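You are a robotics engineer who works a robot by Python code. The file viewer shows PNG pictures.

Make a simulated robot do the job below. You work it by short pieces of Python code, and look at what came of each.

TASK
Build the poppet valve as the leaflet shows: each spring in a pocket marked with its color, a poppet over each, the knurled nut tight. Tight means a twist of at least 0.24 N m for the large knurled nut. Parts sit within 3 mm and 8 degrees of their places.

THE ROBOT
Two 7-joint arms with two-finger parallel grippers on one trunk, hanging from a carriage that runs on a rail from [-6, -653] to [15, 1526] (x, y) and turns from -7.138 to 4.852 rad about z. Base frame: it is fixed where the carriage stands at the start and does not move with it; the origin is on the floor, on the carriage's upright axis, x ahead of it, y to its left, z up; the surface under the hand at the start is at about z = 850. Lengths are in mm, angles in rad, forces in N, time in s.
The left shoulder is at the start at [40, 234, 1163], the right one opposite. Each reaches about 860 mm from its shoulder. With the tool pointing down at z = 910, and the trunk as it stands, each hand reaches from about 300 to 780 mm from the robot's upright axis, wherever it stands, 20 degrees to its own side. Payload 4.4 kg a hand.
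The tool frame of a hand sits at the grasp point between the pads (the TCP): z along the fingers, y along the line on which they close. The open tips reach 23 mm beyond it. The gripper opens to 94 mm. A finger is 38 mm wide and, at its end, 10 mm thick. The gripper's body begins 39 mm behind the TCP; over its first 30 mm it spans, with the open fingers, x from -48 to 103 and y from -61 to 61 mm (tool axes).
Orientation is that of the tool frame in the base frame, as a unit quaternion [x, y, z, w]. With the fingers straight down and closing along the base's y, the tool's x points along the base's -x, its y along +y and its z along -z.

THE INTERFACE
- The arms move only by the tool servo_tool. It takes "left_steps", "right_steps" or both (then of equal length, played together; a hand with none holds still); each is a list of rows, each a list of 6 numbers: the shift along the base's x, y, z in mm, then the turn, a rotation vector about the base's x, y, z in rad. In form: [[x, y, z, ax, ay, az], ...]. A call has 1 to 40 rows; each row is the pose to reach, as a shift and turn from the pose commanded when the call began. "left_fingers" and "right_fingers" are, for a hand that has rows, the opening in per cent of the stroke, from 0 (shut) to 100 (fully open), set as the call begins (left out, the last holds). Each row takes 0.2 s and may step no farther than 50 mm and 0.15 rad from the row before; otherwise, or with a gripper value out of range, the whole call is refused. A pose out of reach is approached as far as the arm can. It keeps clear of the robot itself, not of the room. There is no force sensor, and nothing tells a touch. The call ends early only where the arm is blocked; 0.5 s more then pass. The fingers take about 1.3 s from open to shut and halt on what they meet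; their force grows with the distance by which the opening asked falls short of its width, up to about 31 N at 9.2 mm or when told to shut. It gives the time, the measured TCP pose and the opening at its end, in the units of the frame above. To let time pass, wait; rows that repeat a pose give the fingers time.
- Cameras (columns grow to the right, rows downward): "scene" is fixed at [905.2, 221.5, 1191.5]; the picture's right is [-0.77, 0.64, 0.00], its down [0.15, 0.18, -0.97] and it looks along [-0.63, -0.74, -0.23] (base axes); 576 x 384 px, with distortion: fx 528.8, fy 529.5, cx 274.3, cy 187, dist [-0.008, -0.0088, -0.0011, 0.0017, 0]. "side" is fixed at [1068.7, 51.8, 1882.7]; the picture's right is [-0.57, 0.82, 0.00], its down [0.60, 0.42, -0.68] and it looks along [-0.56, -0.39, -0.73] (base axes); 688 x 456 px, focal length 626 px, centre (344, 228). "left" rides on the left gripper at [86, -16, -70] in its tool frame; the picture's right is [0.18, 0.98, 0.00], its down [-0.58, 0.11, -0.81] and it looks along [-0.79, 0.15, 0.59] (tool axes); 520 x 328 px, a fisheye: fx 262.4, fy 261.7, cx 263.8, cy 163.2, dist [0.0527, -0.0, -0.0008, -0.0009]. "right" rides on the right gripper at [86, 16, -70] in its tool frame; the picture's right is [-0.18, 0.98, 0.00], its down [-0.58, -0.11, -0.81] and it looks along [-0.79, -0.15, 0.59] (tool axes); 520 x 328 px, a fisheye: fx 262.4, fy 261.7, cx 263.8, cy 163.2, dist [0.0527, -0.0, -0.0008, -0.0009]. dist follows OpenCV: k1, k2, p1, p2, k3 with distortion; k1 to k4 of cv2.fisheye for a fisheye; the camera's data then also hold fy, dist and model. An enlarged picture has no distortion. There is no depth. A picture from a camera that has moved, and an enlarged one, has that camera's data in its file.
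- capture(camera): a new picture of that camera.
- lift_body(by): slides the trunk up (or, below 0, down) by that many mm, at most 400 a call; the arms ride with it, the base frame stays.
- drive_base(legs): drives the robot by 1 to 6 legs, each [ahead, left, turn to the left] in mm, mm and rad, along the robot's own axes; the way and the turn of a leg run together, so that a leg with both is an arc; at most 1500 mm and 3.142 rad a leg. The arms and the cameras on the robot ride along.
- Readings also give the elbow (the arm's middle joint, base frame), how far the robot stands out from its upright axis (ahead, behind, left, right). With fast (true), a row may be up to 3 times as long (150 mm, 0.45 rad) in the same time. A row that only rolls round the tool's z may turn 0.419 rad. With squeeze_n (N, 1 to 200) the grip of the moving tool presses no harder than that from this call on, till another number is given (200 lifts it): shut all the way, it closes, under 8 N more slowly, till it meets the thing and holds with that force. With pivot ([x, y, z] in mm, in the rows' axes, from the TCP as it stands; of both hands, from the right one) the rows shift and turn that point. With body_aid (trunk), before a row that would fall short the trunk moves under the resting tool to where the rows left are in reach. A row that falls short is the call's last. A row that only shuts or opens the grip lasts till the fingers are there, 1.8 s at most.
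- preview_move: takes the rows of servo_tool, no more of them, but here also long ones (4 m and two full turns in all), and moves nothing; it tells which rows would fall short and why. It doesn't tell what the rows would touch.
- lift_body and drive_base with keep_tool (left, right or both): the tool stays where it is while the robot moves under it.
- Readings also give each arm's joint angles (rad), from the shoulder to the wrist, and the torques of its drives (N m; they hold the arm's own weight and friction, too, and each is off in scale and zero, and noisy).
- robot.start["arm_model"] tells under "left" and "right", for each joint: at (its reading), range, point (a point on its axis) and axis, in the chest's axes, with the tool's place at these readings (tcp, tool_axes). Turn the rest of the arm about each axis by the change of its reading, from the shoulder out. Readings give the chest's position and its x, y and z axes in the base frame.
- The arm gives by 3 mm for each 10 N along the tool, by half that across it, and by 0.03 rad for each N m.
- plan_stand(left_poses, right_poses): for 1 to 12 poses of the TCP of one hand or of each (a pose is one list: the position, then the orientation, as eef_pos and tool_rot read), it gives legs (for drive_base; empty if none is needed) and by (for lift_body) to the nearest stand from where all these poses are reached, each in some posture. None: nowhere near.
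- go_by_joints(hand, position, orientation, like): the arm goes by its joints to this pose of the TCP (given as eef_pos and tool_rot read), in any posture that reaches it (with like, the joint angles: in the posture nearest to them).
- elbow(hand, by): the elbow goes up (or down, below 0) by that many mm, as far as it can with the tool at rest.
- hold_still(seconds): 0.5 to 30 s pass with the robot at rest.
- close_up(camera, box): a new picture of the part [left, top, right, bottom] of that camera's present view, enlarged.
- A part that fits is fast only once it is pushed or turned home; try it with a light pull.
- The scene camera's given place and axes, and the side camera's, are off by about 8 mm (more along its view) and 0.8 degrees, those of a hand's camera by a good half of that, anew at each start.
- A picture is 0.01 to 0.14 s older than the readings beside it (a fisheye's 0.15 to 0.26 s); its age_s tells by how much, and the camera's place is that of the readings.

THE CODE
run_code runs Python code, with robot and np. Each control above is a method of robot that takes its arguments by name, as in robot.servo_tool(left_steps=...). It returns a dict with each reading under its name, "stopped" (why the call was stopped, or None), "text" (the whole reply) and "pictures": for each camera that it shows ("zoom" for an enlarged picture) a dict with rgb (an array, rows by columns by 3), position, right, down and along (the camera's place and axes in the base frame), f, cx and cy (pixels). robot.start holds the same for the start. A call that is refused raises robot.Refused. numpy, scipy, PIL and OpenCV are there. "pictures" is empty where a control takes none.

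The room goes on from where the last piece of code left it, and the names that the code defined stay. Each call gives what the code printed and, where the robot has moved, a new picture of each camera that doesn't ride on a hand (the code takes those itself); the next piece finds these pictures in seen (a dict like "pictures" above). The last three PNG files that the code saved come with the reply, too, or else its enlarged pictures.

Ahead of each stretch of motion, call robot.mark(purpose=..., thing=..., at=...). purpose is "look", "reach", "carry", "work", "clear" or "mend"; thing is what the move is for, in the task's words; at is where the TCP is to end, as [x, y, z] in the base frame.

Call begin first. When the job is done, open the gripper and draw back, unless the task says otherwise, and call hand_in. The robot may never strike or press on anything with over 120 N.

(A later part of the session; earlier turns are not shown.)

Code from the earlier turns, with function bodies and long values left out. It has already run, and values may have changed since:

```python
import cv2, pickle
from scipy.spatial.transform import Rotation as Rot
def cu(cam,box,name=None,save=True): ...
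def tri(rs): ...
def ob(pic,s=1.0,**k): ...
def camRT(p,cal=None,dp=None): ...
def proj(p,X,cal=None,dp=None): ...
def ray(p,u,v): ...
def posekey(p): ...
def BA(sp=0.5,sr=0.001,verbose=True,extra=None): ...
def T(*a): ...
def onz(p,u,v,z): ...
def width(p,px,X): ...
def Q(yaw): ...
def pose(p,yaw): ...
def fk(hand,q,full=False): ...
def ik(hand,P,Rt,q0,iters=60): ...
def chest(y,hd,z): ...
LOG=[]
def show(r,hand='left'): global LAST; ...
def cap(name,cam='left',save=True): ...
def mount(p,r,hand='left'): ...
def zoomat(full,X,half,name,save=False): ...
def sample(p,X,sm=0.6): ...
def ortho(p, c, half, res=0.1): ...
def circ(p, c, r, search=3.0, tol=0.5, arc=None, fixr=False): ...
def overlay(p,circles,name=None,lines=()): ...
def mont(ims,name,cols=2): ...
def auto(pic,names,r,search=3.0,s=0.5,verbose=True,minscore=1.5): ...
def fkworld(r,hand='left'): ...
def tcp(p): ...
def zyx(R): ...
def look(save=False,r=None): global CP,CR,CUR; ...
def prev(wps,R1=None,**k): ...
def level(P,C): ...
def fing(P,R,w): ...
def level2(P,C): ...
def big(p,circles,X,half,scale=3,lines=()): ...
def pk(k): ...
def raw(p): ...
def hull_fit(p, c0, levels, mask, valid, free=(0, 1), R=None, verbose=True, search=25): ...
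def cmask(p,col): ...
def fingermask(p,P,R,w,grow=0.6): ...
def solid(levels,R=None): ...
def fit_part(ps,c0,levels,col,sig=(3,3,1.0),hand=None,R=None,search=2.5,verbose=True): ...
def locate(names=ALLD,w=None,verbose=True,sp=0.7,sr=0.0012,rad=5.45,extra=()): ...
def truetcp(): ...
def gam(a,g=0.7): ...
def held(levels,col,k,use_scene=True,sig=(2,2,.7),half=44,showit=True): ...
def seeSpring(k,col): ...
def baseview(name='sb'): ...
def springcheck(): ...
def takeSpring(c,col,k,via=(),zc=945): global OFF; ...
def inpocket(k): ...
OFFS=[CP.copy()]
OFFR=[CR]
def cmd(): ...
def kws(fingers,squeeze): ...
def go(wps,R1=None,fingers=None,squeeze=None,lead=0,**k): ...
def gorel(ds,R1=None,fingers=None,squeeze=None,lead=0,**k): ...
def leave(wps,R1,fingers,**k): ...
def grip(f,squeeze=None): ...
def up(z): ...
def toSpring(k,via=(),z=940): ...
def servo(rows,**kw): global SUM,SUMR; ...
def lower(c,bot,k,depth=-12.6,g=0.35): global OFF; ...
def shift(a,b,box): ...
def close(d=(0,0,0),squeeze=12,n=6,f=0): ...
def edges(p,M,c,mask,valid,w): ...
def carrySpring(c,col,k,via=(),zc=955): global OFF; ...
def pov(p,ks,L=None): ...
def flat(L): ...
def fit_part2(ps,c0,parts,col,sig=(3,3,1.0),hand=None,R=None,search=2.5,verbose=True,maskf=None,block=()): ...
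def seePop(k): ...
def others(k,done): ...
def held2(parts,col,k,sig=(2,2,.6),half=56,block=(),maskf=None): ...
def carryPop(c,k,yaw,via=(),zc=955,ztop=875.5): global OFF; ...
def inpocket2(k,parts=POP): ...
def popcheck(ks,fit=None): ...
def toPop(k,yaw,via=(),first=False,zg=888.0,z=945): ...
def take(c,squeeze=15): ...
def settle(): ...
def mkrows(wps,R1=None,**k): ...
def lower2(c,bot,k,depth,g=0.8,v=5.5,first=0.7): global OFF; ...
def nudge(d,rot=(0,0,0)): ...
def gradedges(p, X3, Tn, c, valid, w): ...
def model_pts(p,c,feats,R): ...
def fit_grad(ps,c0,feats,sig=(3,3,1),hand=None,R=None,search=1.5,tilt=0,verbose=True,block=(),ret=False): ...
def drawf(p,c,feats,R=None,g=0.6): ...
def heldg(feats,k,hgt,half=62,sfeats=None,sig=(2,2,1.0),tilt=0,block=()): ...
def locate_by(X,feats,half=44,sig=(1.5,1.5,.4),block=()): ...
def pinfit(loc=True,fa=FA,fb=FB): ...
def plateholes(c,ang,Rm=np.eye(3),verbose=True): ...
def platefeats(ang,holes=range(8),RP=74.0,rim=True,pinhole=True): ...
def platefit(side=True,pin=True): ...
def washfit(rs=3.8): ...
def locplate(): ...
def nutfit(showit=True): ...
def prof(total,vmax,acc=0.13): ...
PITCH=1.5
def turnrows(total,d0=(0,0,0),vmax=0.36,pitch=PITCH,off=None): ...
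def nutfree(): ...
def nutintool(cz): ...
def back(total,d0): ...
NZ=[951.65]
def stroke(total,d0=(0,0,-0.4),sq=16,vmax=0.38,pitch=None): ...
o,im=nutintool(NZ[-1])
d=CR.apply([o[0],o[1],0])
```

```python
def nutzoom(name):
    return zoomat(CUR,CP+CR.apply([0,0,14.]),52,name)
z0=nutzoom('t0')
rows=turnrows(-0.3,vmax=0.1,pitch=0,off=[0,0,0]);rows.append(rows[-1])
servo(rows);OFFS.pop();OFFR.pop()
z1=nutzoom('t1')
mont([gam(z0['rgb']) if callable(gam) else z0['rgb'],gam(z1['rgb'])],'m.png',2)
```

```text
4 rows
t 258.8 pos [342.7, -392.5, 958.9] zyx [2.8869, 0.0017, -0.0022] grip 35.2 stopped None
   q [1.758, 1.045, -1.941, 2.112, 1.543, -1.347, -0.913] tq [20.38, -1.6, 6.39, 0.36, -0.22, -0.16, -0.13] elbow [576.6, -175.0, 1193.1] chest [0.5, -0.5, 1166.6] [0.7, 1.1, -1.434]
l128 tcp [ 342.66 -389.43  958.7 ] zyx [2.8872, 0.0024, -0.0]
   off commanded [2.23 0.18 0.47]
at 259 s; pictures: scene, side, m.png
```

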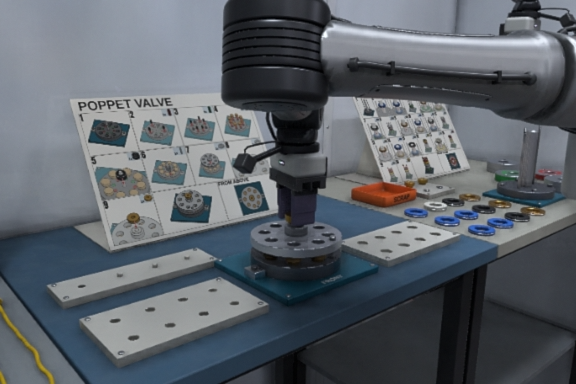

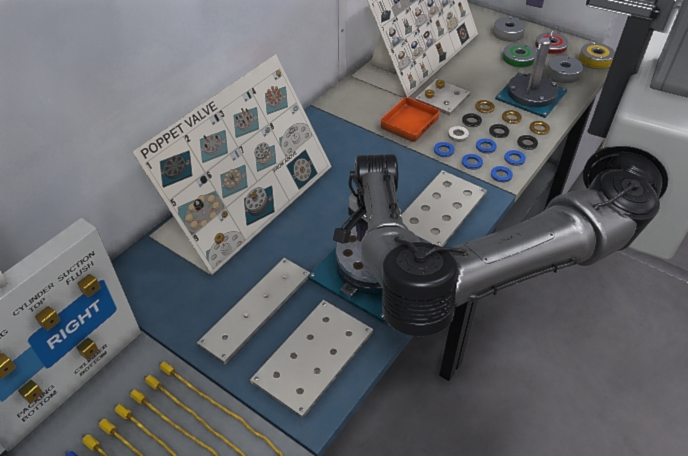

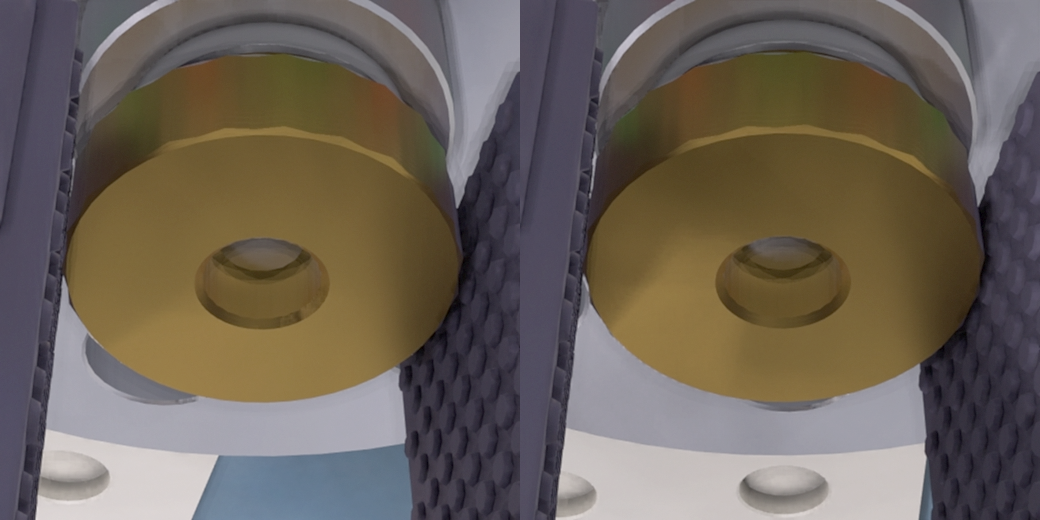

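```python
z2=nutzoom('t2')
ims=[]
for z in (z0,z1,z2):
    im=z['rgb'][30:230,50:480].astype(np.float32)
    im=np.clip((im-30)*2.2,0,255).astype(np.uint8)
    ims.append(cv2.resize(im,None,fx=2,fy=2,interpolation=cv2.INTER_CUBIC))
mont(ims,'m.png',1)
print([ (z.get('age_s')) for z in (z0,z1,z2)])
```

```text
[0.176, 0.18, 0.18]
at 259 s; pictures: m.png
```

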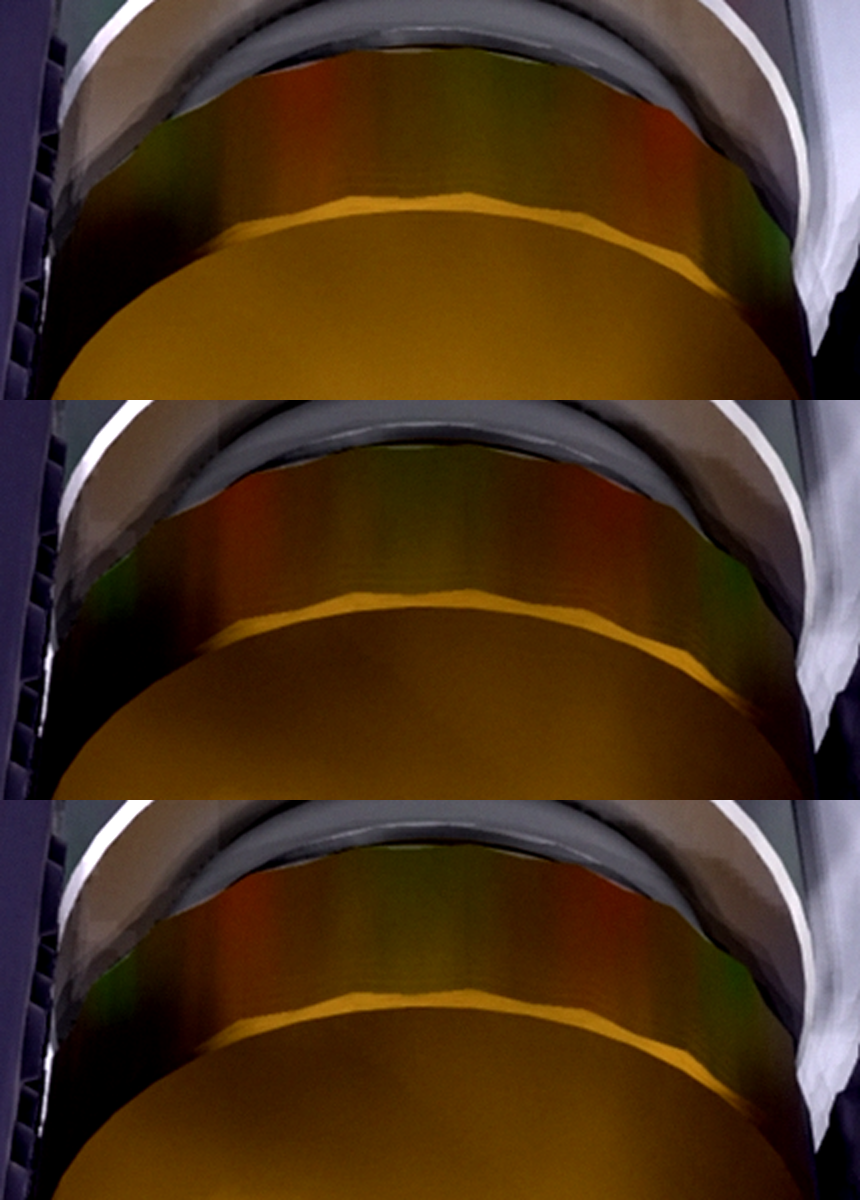

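```python
rows=turnrows(-0.47,vmax=0.12,pitch=PITCH,off=[0,0,0]);rows.append(rows[-1])
servo(rows);OFFS.pop();OFFR.pop()
z3=nutzoom('t3')
def strip(z):
    im=z['rgb'][30:230,50:480].astype(np.float32)
    im=np.clip((im-30)*2.2,0,255).astype(np.uint8)
    return cv2.resize(im,None,fx=2,fy=2,interpolation=cv2.INTER_CUBIC)
mont([strip(z2),strip(z3)],'m.png',1)
```

```text
5 rows
t 259.9 pos [342.2, -392.3, 958.7] zyx [2.4114, 0.0037, -0.0014] grip 35.6 stopped None
   q [1.758, 1.045, -1.944, 2.114, 1.539, -1.342, -1.386] tq [21.89, -1.36, 7.64, -0.11, -0.18, -0.05, -0.03] elbow [571.9, -173.1, 1194.7] chest [0.6, 0.9, 1167.7] [0.7, 1.0, -1.434]
l129 tcp [ 342.33 -389.77  959.05] zyx [2.4122, 0.0015, -0.0013]
   off commanded [ 1.8  -0.29  0.65]
at 260 s; pictures: scene, side, m.png
```

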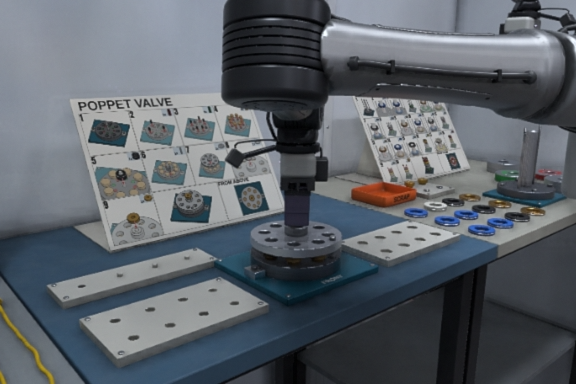

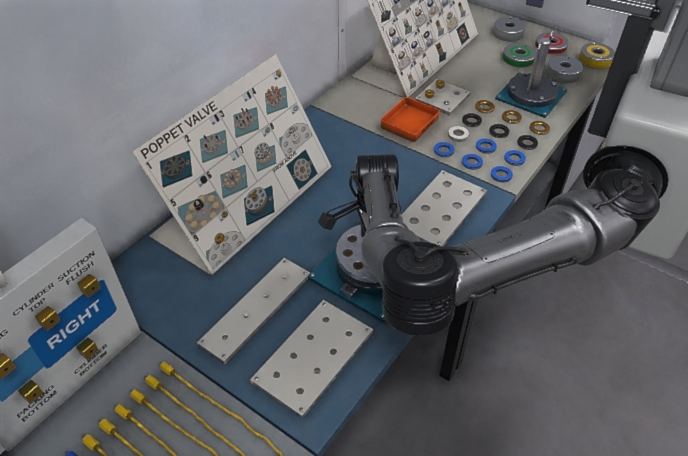

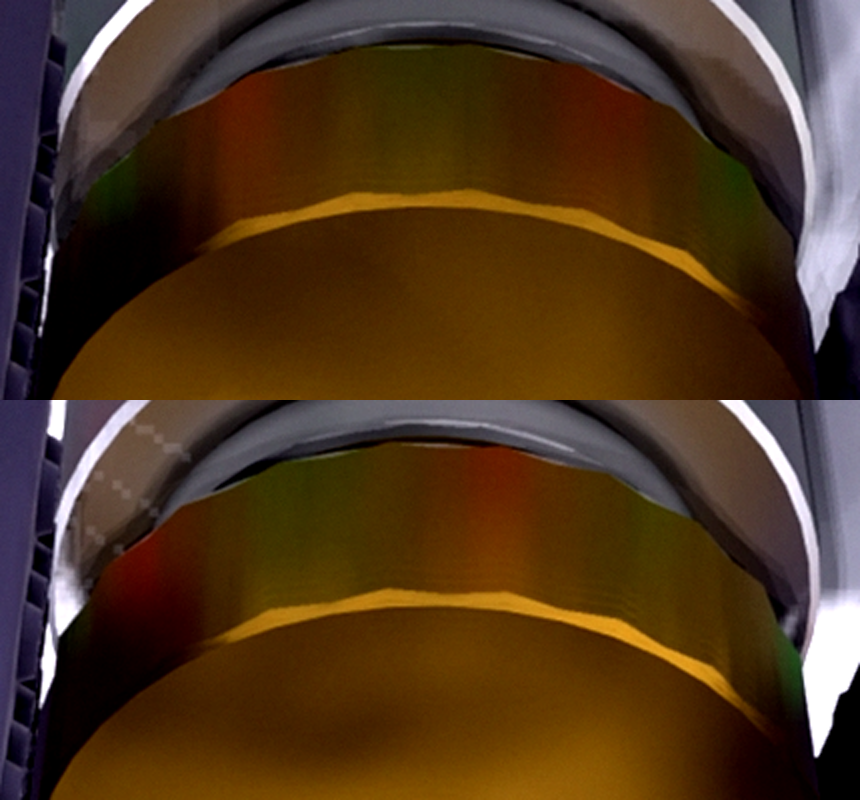

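```python
def ray(p,u,v):
    d=np.array(p['along'])+np.array(p['right'])*(u-p['cx'])/p['f']+np.array(p['down'])*(v-p['cy'])/p['f']
    return np.array(p['position']),d
def vang(z,pts,ztop):
    X=[]
    for u,v in pts:
        o,d=ray(z,u/2+50-0.25,v/2+30-0.25);t=(ztop-o[2])/d[2];X.append(o+t*d)
    return np.array(X)
sets={'t0':(z0,[(232,227),(343,197),(468,193),(583,213),(686,253)]),
      't2':(z2,[(240,219),(352,192),(470,189),(586,210),(686,249)]),
      't3':(z3,[(272,209),(390,189),(508,192),(620,218),(713,266)])}
for k,(z,pts) in sets.items():
    X=vang(z,pts,946.4)
    # nut centre from rim fit
    o=np.array(z['position'])
    D=np.diff(X[:,:2],axis=0);print(k,'chords',np.round(np.linalg.norm(D,axis=1),2),'dirs',np.round(np.arctan2(D[:,1],D[:,0]),3),'overall',np.round(np.arctan2(*(X[-1]-X[0])[1::-1]),3))
print([ (l['time'],l['left_joint torques'][6],l['left_joint angles'][6],l['left_grip_width']) for l in LOG[-6:]])
r=robot.capture(camera='left');print(r['text'][:600])
```

```text
t0 chords [5.   5.22 4.97 5.02] dirs [-1.01 -1.3  -1.56 -1.79] overall -1.415
t2 chords [4.97 4.92 5.03 4.88] dirs [-1.34 -1.61 -1.86 -2.09] overall -1.727
t3 chords [5.1  4.95 4.99 4.97] dirs [-1.9  -2.15 -2.4  -2.68] overall -2.279
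[(245.2, 0.07, 2.782, 45.3), (250.0, 0.05, -2.717, 35.1), (254.4, 0.05, 2.784, 45.0), (257.9, -0.18, -0.618, 35.6), (258.8, -0.13, -0.913, 35.2), (259.9, -0.03, -1.386, 35.6)]
taken
at 260 s; pictures: none, as the robot has not moved
```

```python
rows=[[0.]*6]+turnrows(-0.2,vmax=0.07,pitch=0,off=[0,0,0])
servo(rows,left_fingers=0,squeeze_n=31);OFFS.pop();OFFR.pop()
z4=nutzoom('t4')
mont([strip(z3),strip(z4)],'m.png',1)
```

```text
4 rows
t 261.0 pos [342.4, -392.4, 958.6] zyx [2.2215, 0.0009, -0.0027] grip 35.0 stopped None
   q [1.751, 1.044, -1.937, 2.112, 1.539, -1.347, -1.574] tq [20.43, -2.88, 7.59, -0.75, -0.44, 0.29, -0.38] elbow [574.3, -175.5, 1192.2] chest [0.9, 1.1, 1167.7] [0.7, 1.1, -1.434]
l130 tcp [ 342.62 -389.74  958.68] zyx [2.2236, 0.0009, -0.0024]
   off commanded [ 1.99 -0.47  0.42]
at 261 s; pictures: scene, side, m.png
```

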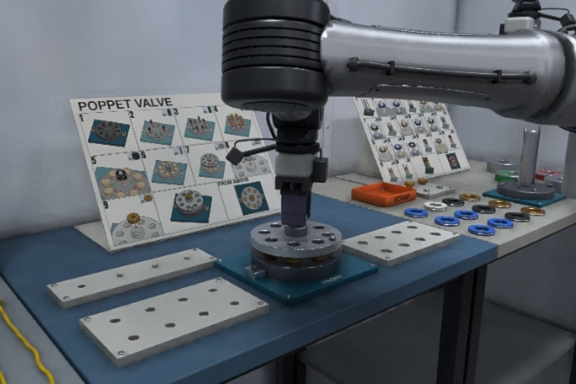

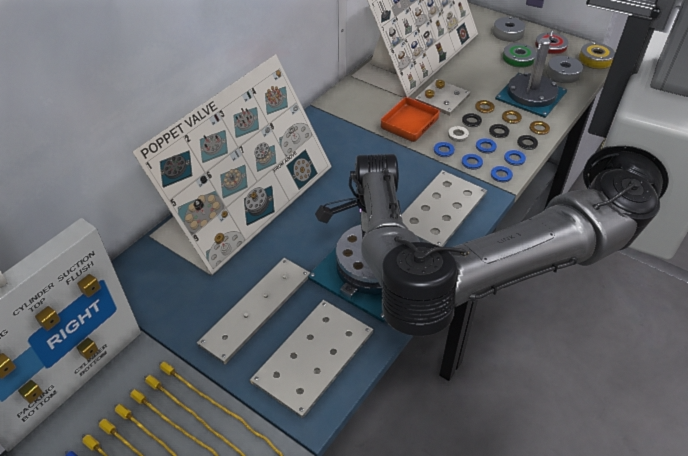

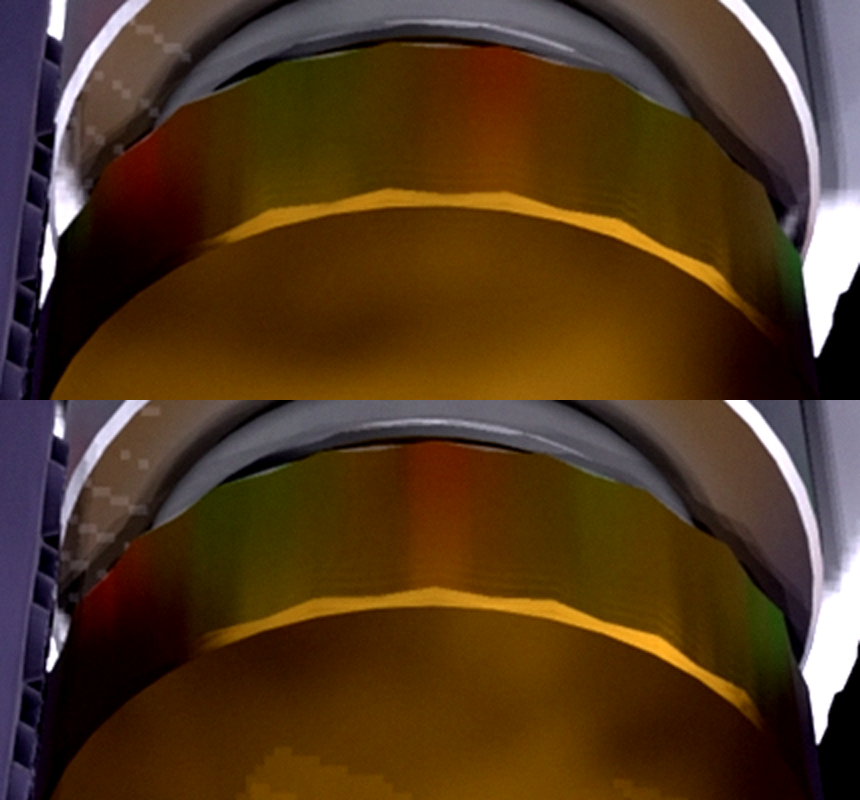

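```python
X=vang(z4,[(311,200),(436,187),(553,201),(661,236),(744,294)],946.4)
D=np.diff(X[:,:2],axis=0);print('dirs',np.round(np.arctan2(D[:,1],D[:,0]),3),'mean',np.mean(np.unwrap(np.arctan2(D[:,1],D[:,0]))))
X=vang(z3,sets['t3'][1],946.4)
D=np.diff(X[:,:2],axis=0);print('dirs',np.round(np.arctan2(D[:,1],D[:,0]),3),'mean',np.mean(np.unwrap(np.arctan2(D[:,1],D[:,0]))))
p,R=cmd()
print('lag now',(Rot.from_quat(LAST['left_tool_rot'])*R.inv()).as_rotvec(),(CR*R.inv()).as_rotvec())
acc=0
for l,da in zip(LOG[::-1][:8],[0,0.2,0.47,0.3,3.4,-5.5,5.5,-5.5]):
    acc+=da
    Rc=Rot.from_euler('z',acc)*R
    print(l['time'],'yaw lag',round((Rot.from_quat(l['left_tool_rot'])*Rc.inv()).as_rotvec()[2],4),'tq7',l['left_joint torques'][6])
```

```text
dirs [-2.17 -2.45 -2.69 -3.  ] mean -2.578383692119855
dirs [-1.9  -2.15 -2.4  -2.68] mean -2.281930980255388
lag now [-0.   -0.    0.01] [-0.   -0.    0.01]
261.0 yaw lag 0.0115 tq7 -0.38
259.9 yaw lag 0.0015 tq7 -0.03
258.8 yaw lag 0.007 tq7 -0.13
257.9 yaw lag 0.0037 tq7 -0.18
254.4 yaw lag -0.0016 tq7 0.05
250.0 yaw lag -0.0032 tq7 0.05
245.2 yaw lag -0.0036 tq7 0.07
240.4 yaw lag -0.0005 tq7 0.15
at 261 s; pictures: none, as the robot has not moved
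```

```python
p,R=cmd()
end=[float(p[0])-5,float(p[1])+70,1085.]
robot.mark(purpose='clear',thing='knurled nut',at=end)
leave([[float(p[0]),float(p[1]),1015.],end],R,70)
```

```text
9 rows
t 263.5 pos [337.1, -321.4, 1085.0] zyx [2.2125, 0.0027, -0.0036] grip 66.2 stopped None
   q [2.012, 1.178, -1.806, 2.32, 1.81, -1.59, -1.515] tq [18.5, -5.49, 7.28, -3.24, -0.08, -0.02, 0.17] elbow [591.9, -117.9, 1233.2] chest [0.7, -0.3, 1167.1] [0.7, 1.0, -1.434]
l131 tcp [ 337.43 -319.93 1085.43] zyx [2.213, -0.0005, -0.0014]
   off commanded [ 1.74 -0.07  0.29]
at 264 s; pictures: scene, side
```

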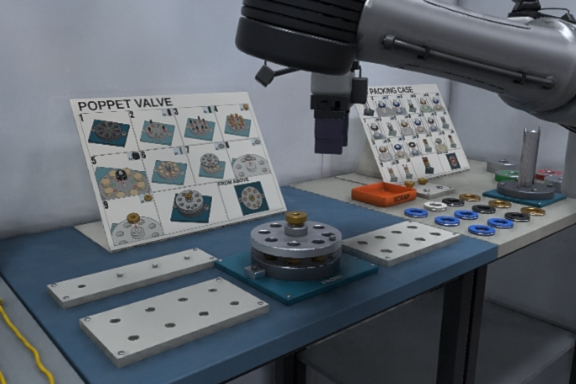

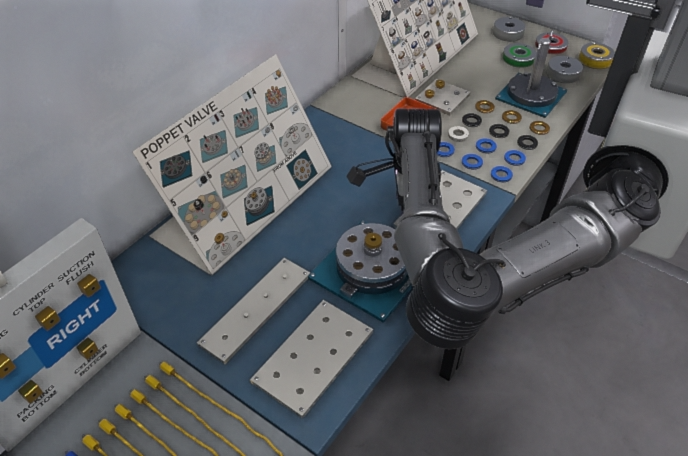

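```python
c,im=nutfree();print('nut top',c)
a=zoomat('scene0',[341.5,-389.5,905],62,'fa')
b=zoomat('side0',[341.5,-389.5,905],60,'fb')
l=cu('scene',[100,170,280,260],'fl',False)
h=robot.capture(camera='left')['pictures']['left']['rgb']
mont([gam(a['rgb']),gam(b['rgb']),l['rgb'],h],'m.png',2)
g=zoomat('scene0',[341.5,-389.5,935],26,'fg')
mont([gam(g['rgb']),im],'n.png',2)
```

```text
fit [ 341.55 -389.55  947.07] turn [-0.0158, 0.0125, -0.0] n [137] med mm 0.13
nut top [ 341.55 -389.55  947.07]
at 264 s; pictures: m.png, n.png
```

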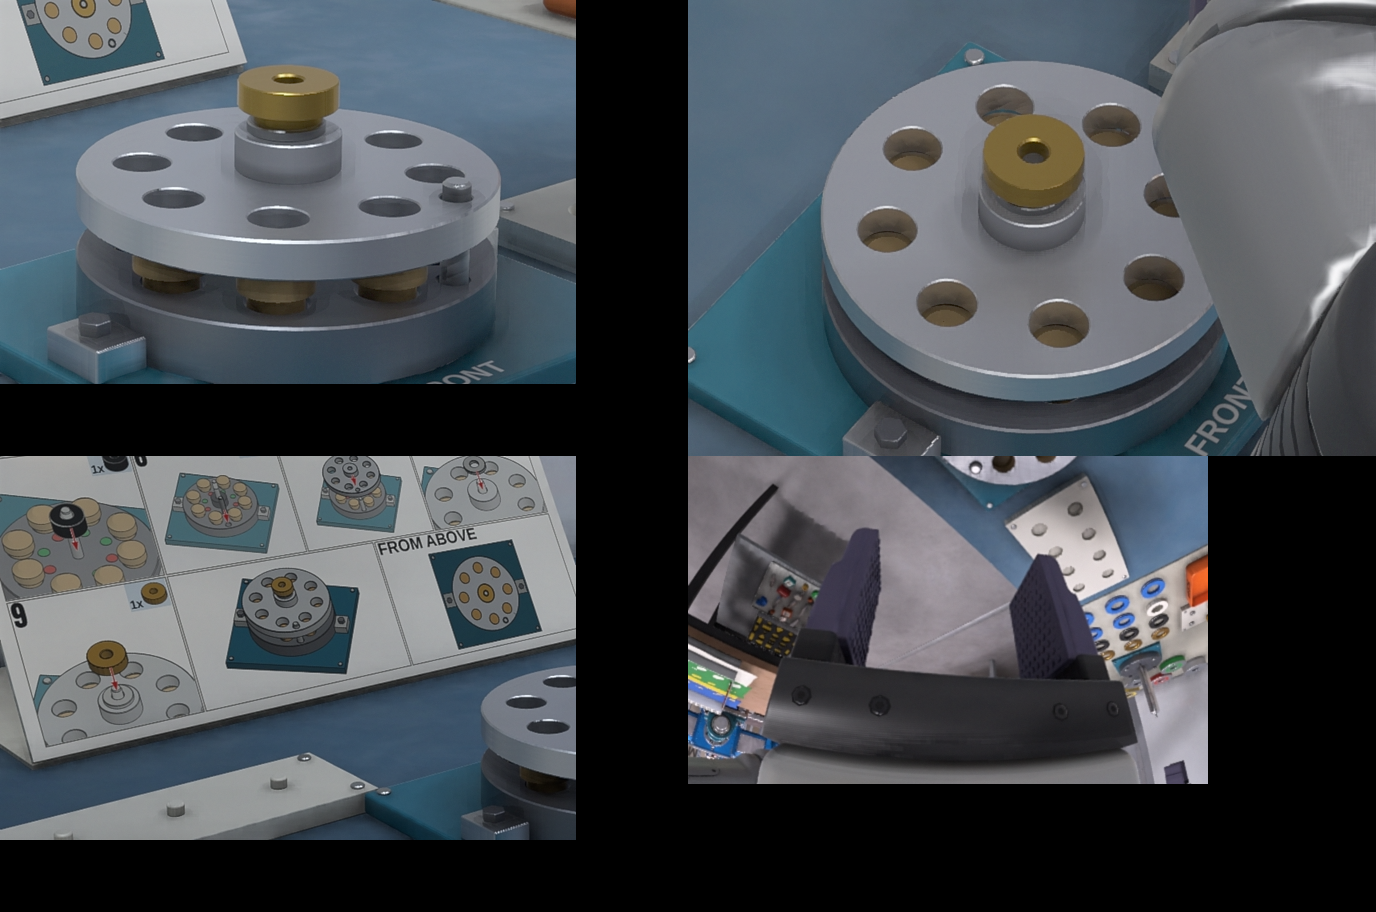

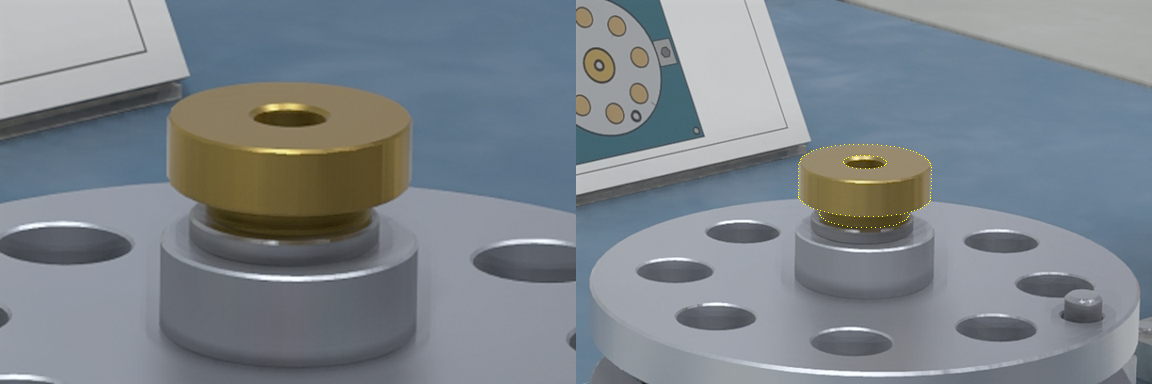

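Request:
hand_in()

```text
Handed in.
```

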